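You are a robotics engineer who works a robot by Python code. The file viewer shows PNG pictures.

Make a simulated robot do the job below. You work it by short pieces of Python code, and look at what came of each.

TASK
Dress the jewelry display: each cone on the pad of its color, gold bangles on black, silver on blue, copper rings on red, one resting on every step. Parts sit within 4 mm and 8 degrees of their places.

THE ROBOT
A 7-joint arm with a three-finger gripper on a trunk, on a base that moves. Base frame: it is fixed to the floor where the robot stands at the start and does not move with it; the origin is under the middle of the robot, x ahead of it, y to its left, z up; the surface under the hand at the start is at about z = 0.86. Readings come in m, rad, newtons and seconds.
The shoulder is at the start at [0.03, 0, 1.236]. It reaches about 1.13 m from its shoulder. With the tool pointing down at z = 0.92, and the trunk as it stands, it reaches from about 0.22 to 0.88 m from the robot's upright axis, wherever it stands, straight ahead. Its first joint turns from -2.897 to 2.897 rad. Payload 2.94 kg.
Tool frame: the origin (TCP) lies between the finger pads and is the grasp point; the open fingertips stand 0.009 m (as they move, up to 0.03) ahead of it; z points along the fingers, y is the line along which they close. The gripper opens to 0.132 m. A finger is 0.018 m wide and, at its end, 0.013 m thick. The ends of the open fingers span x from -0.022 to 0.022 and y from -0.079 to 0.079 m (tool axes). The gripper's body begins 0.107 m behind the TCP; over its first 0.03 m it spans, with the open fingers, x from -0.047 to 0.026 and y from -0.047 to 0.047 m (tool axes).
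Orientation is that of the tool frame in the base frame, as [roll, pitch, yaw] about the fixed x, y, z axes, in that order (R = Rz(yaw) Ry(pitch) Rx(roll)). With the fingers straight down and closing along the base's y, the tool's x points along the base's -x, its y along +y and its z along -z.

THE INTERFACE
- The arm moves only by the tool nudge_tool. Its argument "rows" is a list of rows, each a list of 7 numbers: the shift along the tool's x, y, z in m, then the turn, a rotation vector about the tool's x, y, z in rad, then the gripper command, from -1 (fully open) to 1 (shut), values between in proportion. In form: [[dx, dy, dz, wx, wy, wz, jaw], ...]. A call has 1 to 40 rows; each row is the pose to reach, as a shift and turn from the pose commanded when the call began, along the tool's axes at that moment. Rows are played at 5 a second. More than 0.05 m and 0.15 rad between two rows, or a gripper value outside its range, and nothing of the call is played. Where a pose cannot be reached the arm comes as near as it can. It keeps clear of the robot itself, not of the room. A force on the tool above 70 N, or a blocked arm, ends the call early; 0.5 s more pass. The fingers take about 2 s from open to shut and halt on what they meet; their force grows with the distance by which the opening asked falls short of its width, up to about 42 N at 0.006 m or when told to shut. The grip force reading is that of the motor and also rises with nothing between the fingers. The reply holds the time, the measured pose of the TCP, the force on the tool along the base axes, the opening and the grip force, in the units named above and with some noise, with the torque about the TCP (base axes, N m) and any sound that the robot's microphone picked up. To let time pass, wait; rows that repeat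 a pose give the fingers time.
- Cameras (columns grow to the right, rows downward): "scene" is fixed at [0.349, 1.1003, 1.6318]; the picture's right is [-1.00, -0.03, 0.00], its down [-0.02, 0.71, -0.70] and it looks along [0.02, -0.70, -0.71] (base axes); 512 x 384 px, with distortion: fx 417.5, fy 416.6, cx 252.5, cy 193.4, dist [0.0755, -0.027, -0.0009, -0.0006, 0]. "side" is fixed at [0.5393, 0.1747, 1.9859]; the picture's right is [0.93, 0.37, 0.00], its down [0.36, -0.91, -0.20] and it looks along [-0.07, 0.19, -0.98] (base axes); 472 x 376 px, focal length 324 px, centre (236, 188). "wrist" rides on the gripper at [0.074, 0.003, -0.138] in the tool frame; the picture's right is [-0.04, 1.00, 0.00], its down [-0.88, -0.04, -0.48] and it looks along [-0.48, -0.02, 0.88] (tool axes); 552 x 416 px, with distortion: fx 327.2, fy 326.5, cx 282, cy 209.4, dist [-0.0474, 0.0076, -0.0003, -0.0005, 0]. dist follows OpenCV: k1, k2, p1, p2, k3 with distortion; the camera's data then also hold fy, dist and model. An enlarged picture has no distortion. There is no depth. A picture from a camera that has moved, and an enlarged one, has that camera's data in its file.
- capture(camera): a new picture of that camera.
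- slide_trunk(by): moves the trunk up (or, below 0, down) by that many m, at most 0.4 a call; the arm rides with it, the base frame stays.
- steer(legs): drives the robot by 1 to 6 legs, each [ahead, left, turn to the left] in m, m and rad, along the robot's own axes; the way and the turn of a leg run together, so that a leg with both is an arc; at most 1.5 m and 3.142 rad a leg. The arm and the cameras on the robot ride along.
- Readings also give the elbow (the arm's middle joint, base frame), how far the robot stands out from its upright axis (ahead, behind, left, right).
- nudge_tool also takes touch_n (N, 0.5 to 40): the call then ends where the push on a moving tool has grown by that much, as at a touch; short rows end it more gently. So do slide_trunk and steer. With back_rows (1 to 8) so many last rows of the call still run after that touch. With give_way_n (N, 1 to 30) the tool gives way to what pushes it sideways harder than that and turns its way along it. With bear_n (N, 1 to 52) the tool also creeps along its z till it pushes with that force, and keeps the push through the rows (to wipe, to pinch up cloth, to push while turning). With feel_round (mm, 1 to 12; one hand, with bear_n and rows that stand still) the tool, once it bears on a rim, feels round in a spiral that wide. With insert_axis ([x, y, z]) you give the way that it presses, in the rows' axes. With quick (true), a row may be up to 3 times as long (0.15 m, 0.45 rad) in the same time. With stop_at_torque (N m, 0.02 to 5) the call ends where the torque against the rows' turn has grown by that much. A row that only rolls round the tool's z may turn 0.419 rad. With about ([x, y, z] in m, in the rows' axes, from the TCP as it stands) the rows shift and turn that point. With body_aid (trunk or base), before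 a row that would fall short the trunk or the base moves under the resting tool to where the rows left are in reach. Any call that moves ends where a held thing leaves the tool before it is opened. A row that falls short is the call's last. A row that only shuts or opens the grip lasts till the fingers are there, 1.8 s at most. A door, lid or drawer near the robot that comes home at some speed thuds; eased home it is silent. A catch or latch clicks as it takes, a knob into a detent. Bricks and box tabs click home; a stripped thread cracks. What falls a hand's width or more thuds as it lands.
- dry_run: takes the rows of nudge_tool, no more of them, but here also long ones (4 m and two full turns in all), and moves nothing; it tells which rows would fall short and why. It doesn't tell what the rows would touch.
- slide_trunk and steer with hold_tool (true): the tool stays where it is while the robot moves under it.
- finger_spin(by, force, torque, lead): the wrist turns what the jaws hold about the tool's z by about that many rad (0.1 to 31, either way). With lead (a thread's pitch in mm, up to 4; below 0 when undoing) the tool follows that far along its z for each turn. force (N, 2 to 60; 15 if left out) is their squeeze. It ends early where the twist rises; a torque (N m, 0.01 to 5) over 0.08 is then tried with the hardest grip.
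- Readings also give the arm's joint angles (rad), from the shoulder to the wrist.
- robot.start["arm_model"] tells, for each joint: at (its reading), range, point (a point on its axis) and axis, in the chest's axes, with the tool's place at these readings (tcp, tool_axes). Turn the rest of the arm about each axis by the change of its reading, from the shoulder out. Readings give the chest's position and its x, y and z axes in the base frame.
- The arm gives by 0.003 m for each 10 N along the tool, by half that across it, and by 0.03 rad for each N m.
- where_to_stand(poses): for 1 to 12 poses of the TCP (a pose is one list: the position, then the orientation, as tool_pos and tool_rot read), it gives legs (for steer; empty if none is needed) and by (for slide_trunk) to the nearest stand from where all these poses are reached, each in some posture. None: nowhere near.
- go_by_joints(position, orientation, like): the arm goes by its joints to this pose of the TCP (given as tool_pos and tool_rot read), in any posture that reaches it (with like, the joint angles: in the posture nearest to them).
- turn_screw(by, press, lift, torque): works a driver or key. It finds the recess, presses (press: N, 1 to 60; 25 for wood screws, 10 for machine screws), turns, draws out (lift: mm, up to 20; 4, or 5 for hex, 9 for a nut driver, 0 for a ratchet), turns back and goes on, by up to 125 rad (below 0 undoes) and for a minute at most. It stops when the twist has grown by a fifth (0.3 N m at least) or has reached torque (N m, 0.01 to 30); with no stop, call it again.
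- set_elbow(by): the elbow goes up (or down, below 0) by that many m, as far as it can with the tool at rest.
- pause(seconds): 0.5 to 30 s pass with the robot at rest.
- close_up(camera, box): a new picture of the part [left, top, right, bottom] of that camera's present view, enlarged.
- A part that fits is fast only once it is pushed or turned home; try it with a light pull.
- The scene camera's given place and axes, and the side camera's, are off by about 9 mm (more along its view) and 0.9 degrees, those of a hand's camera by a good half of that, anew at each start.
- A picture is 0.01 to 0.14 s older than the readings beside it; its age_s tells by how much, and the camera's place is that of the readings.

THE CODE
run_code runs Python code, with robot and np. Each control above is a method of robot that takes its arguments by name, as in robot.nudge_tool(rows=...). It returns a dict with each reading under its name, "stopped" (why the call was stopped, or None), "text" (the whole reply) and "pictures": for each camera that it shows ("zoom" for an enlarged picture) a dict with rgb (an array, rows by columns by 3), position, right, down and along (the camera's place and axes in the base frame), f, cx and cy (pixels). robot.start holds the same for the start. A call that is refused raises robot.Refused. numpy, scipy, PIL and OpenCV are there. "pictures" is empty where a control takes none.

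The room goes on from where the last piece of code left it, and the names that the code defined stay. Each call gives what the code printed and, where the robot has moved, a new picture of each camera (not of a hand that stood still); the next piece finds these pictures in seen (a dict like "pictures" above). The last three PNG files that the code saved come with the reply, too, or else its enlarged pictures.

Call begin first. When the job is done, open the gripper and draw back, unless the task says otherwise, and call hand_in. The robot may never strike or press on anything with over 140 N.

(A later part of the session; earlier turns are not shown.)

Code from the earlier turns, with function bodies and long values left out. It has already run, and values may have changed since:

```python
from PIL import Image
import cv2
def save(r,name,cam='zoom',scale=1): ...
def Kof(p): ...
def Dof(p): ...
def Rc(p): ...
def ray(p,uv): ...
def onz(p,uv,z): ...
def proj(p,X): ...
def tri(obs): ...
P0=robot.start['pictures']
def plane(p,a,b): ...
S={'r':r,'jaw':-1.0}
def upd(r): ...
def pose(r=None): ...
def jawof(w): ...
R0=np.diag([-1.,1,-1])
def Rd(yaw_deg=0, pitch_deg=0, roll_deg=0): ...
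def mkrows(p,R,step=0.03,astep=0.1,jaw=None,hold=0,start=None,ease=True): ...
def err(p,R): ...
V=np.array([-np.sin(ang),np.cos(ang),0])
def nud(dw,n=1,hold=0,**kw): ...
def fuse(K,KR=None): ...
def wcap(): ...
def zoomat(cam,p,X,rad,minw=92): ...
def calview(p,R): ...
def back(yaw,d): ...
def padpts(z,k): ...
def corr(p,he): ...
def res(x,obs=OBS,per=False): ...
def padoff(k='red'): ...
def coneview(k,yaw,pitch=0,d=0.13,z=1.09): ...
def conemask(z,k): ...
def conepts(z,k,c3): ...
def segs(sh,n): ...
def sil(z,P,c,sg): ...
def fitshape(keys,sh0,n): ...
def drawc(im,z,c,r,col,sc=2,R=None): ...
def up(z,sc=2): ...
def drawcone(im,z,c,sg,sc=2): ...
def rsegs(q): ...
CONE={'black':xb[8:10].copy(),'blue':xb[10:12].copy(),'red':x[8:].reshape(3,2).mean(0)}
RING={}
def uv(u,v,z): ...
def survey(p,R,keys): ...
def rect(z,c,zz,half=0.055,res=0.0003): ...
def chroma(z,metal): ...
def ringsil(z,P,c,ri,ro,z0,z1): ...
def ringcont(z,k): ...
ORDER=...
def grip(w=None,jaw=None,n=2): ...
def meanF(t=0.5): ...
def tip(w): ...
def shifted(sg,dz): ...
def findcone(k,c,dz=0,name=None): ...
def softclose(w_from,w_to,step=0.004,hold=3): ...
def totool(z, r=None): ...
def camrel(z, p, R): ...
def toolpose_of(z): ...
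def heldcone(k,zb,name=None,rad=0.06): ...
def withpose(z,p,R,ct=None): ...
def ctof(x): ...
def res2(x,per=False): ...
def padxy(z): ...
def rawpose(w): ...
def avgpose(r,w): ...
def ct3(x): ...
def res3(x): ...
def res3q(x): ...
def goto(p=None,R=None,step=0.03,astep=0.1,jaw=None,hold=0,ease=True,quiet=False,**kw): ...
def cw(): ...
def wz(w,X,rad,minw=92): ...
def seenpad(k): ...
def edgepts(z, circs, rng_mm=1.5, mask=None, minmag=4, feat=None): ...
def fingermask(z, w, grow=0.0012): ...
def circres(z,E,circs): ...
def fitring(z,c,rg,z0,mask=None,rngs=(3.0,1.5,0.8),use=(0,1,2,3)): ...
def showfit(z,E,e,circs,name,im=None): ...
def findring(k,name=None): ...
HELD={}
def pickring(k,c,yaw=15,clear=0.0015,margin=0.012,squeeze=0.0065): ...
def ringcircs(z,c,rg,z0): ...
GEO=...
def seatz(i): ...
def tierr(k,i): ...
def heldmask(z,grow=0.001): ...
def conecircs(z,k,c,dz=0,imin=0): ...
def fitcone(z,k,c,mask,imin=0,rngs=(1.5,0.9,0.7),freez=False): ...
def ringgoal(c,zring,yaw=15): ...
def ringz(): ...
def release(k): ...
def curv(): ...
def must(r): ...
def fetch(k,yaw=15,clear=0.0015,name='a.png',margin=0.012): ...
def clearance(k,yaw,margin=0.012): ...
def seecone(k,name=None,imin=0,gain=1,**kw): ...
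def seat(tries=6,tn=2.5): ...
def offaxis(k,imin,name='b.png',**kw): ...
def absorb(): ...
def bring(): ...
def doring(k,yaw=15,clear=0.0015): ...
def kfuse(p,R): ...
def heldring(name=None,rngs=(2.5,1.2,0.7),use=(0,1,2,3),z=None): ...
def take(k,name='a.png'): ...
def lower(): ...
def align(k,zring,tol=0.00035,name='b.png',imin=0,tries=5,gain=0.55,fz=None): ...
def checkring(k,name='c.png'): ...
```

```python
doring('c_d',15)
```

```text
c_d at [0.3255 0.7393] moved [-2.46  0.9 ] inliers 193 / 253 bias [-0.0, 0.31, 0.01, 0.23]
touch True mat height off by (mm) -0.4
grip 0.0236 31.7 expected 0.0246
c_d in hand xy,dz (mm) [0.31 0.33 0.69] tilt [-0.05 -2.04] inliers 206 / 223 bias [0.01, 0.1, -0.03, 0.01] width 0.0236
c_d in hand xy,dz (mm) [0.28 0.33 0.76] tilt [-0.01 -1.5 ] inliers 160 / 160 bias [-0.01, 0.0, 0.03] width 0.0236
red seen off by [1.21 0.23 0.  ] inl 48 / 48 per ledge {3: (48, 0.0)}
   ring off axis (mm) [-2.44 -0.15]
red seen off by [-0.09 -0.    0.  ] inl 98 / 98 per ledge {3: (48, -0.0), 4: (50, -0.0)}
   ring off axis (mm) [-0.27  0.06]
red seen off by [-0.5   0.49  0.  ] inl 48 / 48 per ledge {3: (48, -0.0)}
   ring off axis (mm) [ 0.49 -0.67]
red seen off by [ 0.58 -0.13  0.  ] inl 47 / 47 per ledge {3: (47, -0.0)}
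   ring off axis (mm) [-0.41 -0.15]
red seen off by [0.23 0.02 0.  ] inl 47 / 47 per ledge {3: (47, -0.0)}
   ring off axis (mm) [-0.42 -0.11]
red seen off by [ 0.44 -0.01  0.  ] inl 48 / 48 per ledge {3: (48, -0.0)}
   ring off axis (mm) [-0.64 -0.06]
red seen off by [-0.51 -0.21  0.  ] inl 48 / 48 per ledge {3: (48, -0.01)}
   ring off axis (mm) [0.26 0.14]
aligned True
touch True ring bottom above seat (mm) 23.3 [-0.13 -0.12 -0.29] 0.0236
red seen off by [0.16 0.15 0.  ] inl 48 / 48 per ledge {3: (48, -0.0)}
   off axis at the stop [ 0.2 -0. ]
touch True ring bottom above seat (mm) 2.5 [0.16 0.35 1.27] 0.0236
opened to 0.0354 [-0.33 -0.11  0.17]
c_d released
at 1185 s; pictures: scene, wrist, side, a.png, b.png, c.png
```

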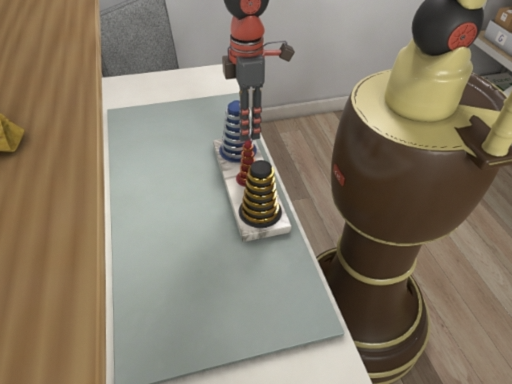

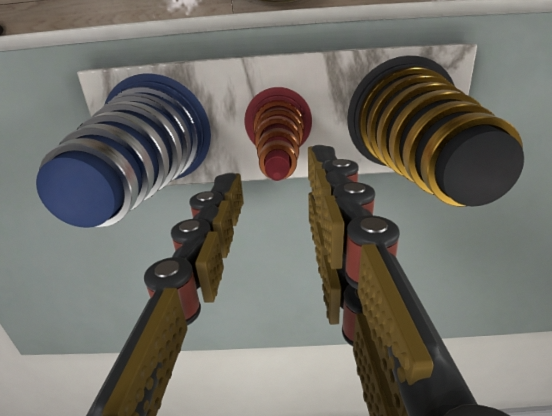

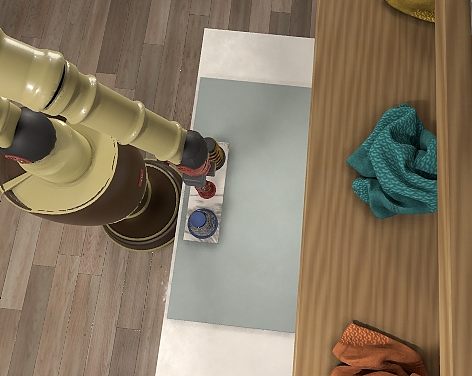

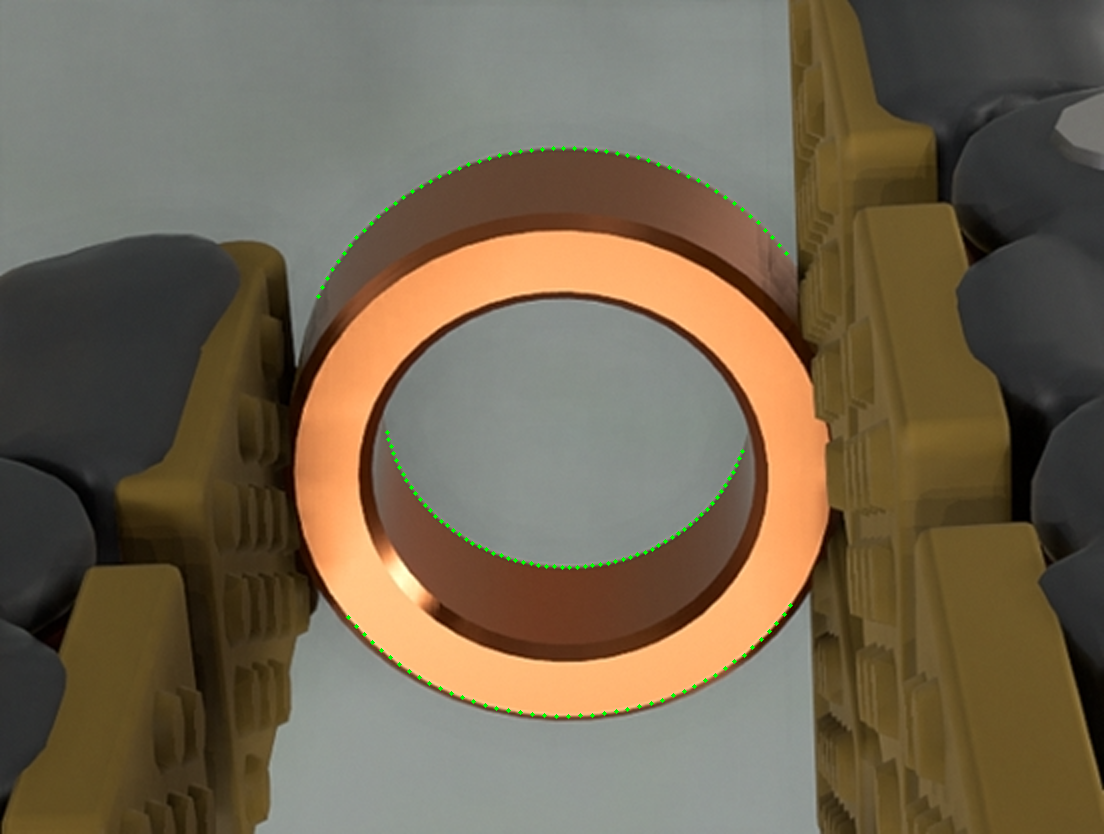

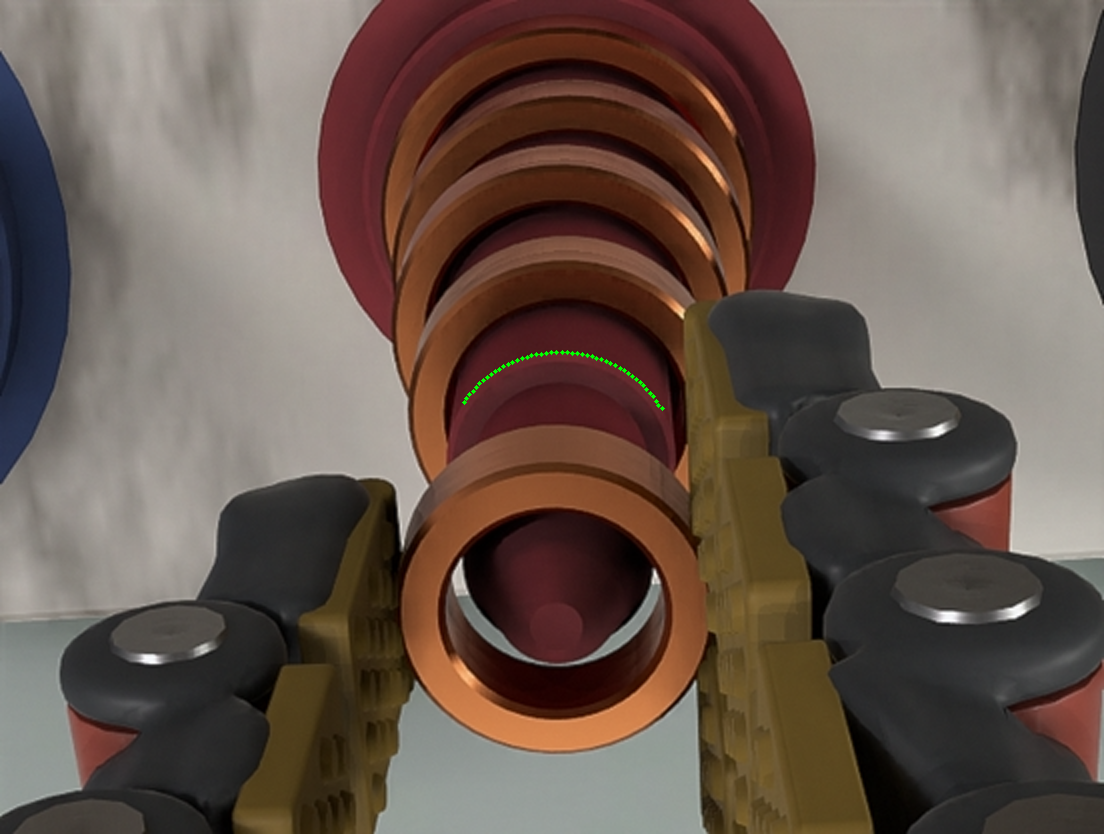

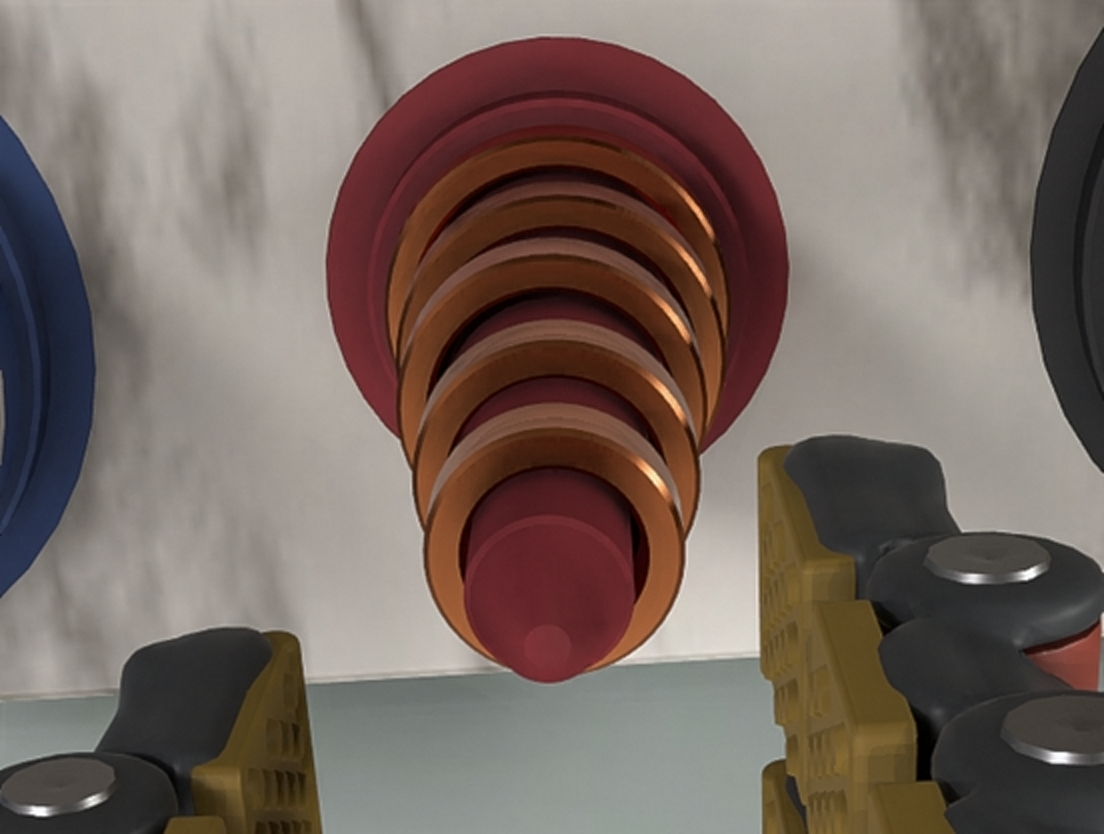

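```python
must(goto(S['cp']+[0,0,0.04]))
grip(0.132)
def overlay(z,cone,sc=2):
    im=up(z,sc); c=CONE[cone]; d=z['position'][:2]-c; a0=np.arctan2(d[1],d[0])
    for k in ORDER[cone]:
        rg=RING[k]
        for zz,col in ((seatz(rg['i'])+0.0008,(0,255,0)),):
            a=a0+np.radians(np.linspace(-80,80,17)); q=(proj(z,np.c_[c[0]+rg['ro']*np.cos(a),c[1]+rg['ro']*np.sin(a),0*a+zz])+0.5)*sc-0.5
            for p in q: cv2.circle(im,(int(round(p[0])),int(round(p[1]))),2,col,-1)
    return im
def sideview(cone,u,z,yaw,pitch,dv=0):
    vc=np.r_[CONE[cone],0]@V
    must(goto(uv(u,vc+dv,z),Rd(yaw,pitch),astep=0.12)); upd(robot.pause(seconds=0.5)); w=cw()
    return wz(w,np.r_[CONE[cone],0.965],0.085)
pt=uv(0.36,0.22,1.075); print(robot.dry_run(rows=mkrows(pt,Rd(15,15)))['text'])
must(goto(uv(0.35,0.22,1.11),Rd(15,15)))
FV={}
for cone in ('blue','red','black'): FV[cone]=sideview(cone,0.33,1.07,15,18)
for n,cone in zip('abc',('blue','red','black')): Image.fromarray(overlay(FV[cone],cone)[::-1,::-1]).save(n+'.png')
```

```text
every row is in reach
at 1196 s; pictures: scene, wrist, side, a.png, b.png, c.png
```

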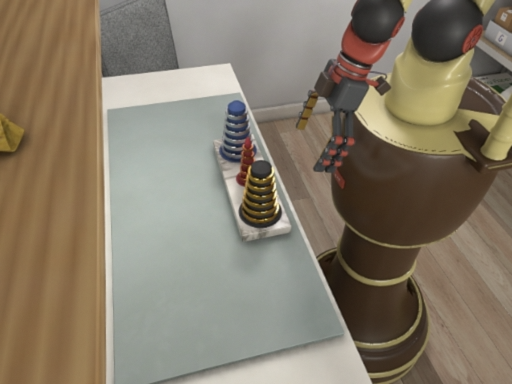

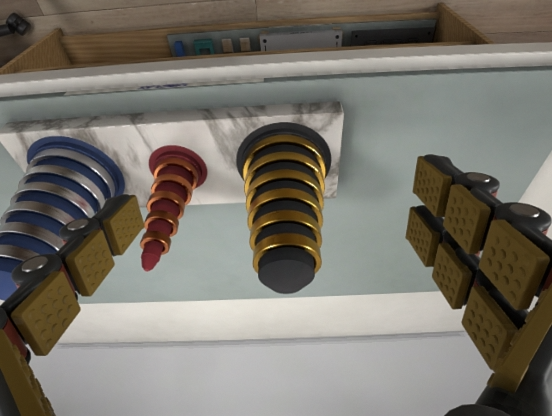

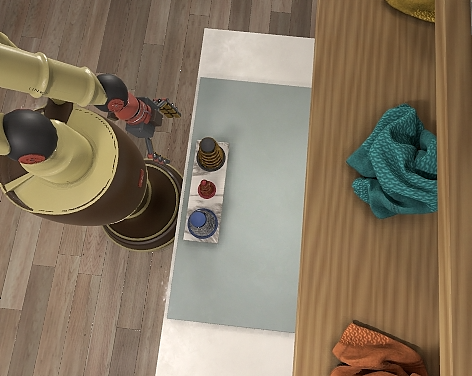

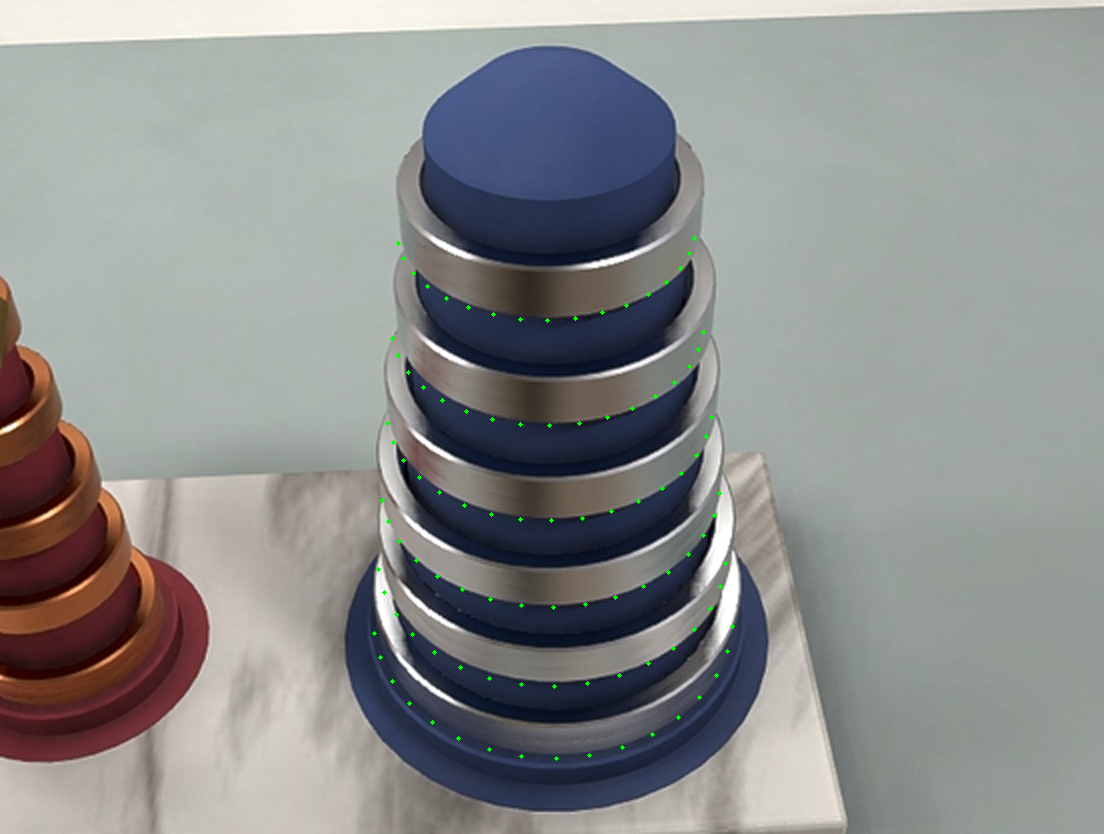

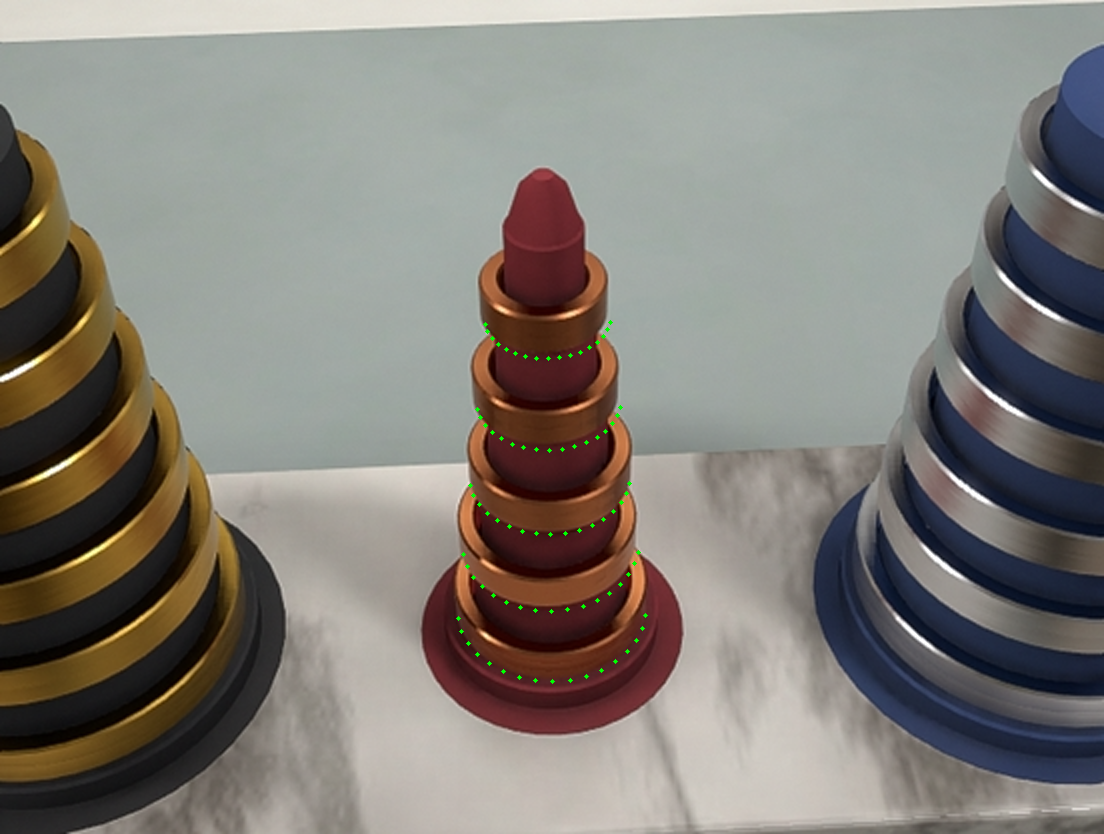

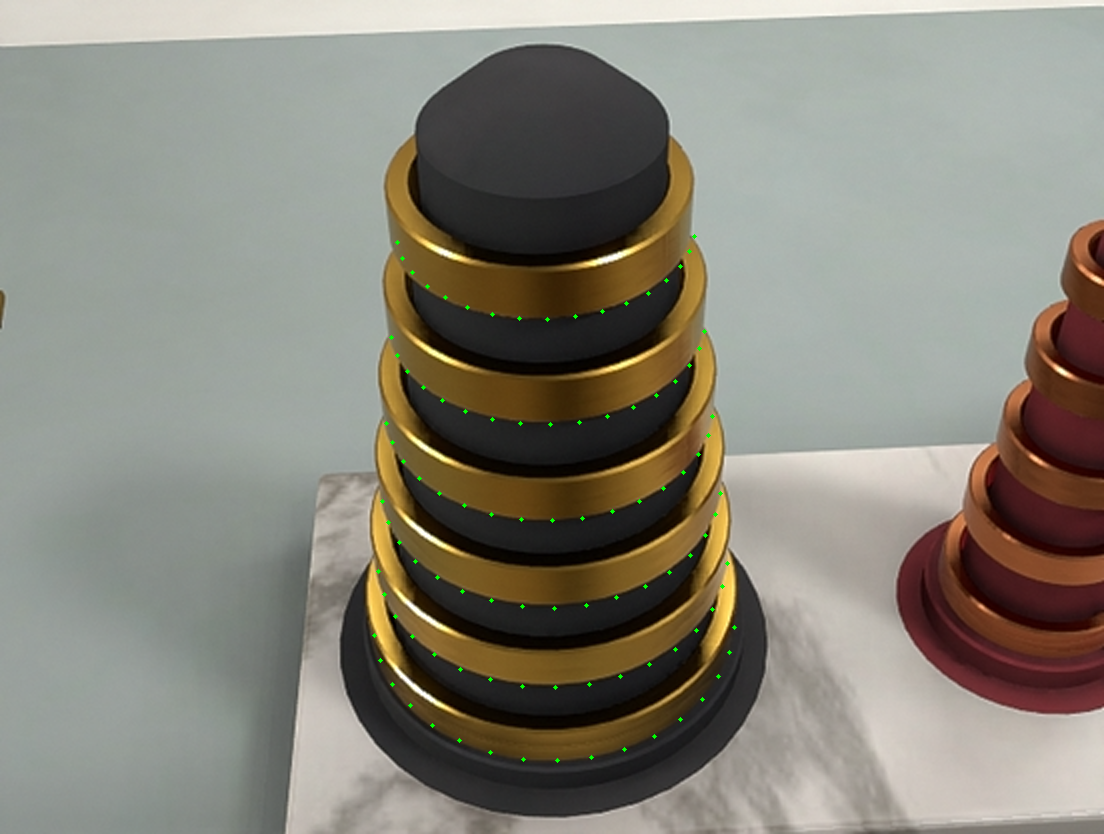

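```python
w=cw(); save(robot.close_up(camera='wrist',box=[0,0,552,140]),'a.png',scale=2)
must(goto(uv(0.38,0.30,1.20),Rd(15),step=0.025))
r=upd(robot.pause(seconds=2.0)); print(r['text'])
for cam,n in (('scene','b'),('side','c')):
    now=robot.capture(camera=cam)['pictures'][cam]['rgb']; a=P0[cam]['rgb']
    d=np.abs(cv2.GaussianBlur(now,(0,0),1.2).astype(int)-cv2.GaussianBlur(a,(0,0),1.2).astype(int)); d=np.clip(d*3,0,255).astype(np.uint8)
    Image.fromarray(np.hstack([a,now,d])).save(n+'.png')
```

```text
t: 1200.9
tool_pos: [0.2875, 0.3901, 1.2011]
tool_rot: [-3.14, 0.001, -2.881]
ft_force: [0.0, 0.6, 0.0]
mean force: [0.07, -0.03, 0.05]
wrist_torque: [-0.03, -0.03, 0.02]
grip_width: 0.1321
finger_force: 0.0
joint angles: [-0.162, -0.372, 0.48, 2.049, -0.002, 0.979, 0.173]
elbow: [-0.051, 0.2352, 1.665]
trunk travel left (down, up): [-0.303, 0.237]
robot x, y, heading: [-0.0644, 0.2333, 0.272]
stands out: [0.435, 0.274, 0.292, 0.27]
chest position: [-0.063, 0.2352, 1.2386]
chest axes: [[0.9638, 0.2665, -0.0021], [-0.2665, 0.9638, -0.0012], [0.0017, 0.0017, 1.0]]
at 1201 s; pictures: scene, wrist, side, a.png, b.png, c.png
```

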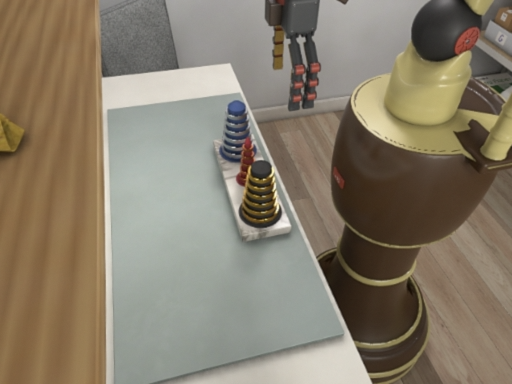

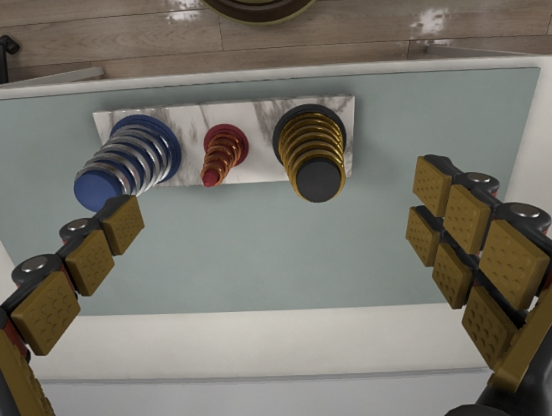

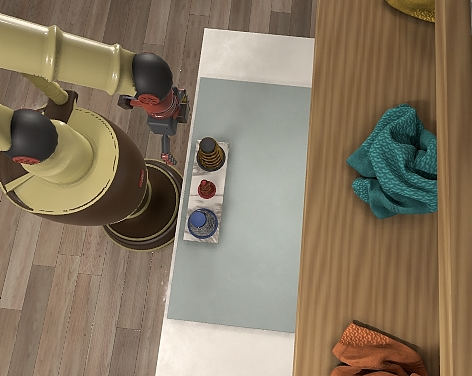

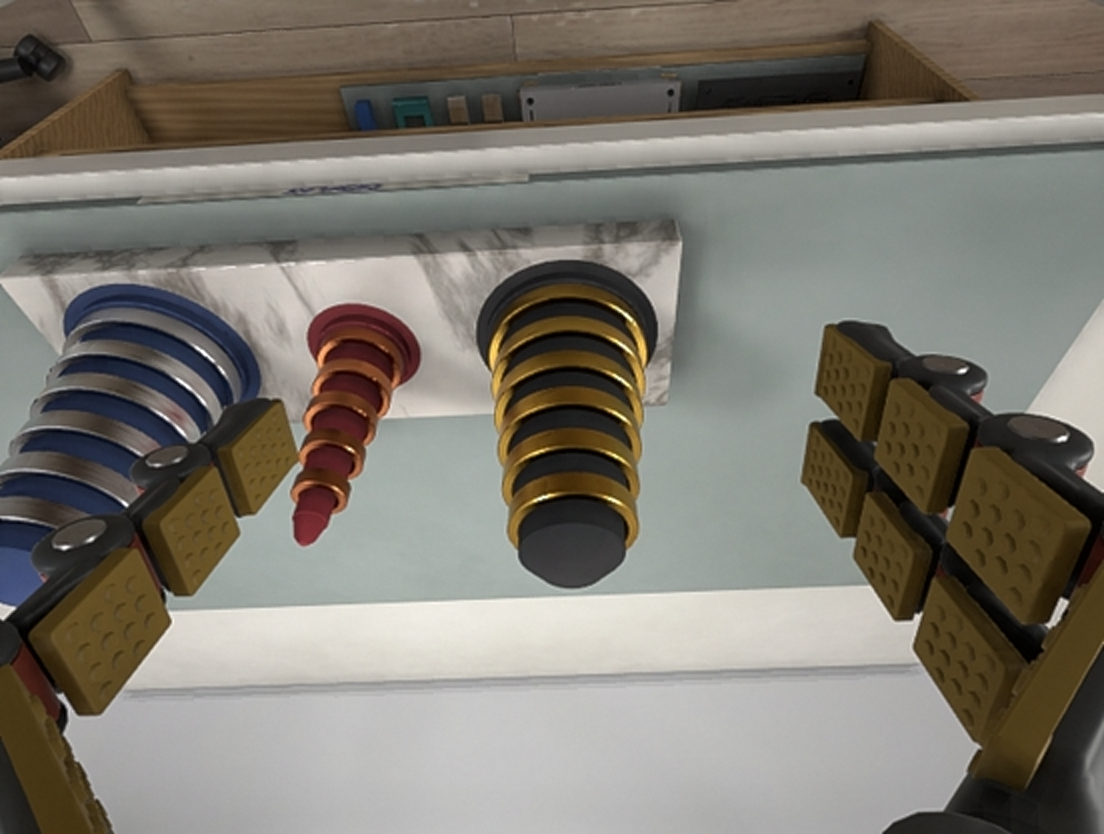

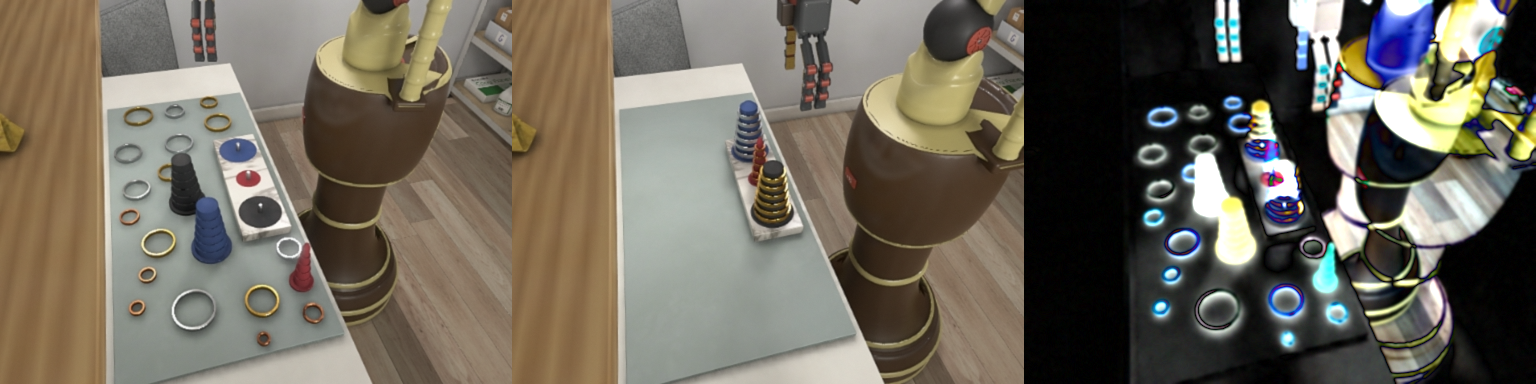

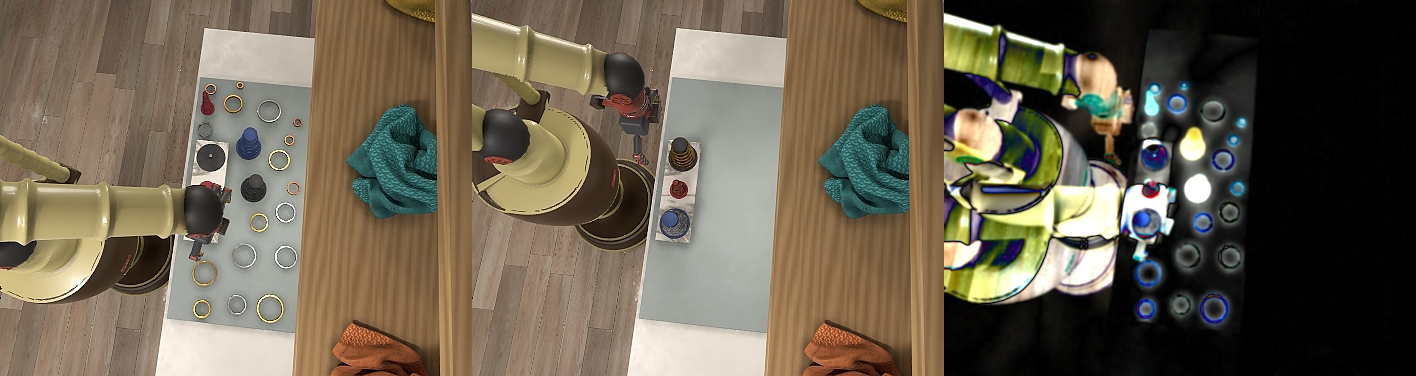

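Request:
hand_in()

```text
Handed in.
```

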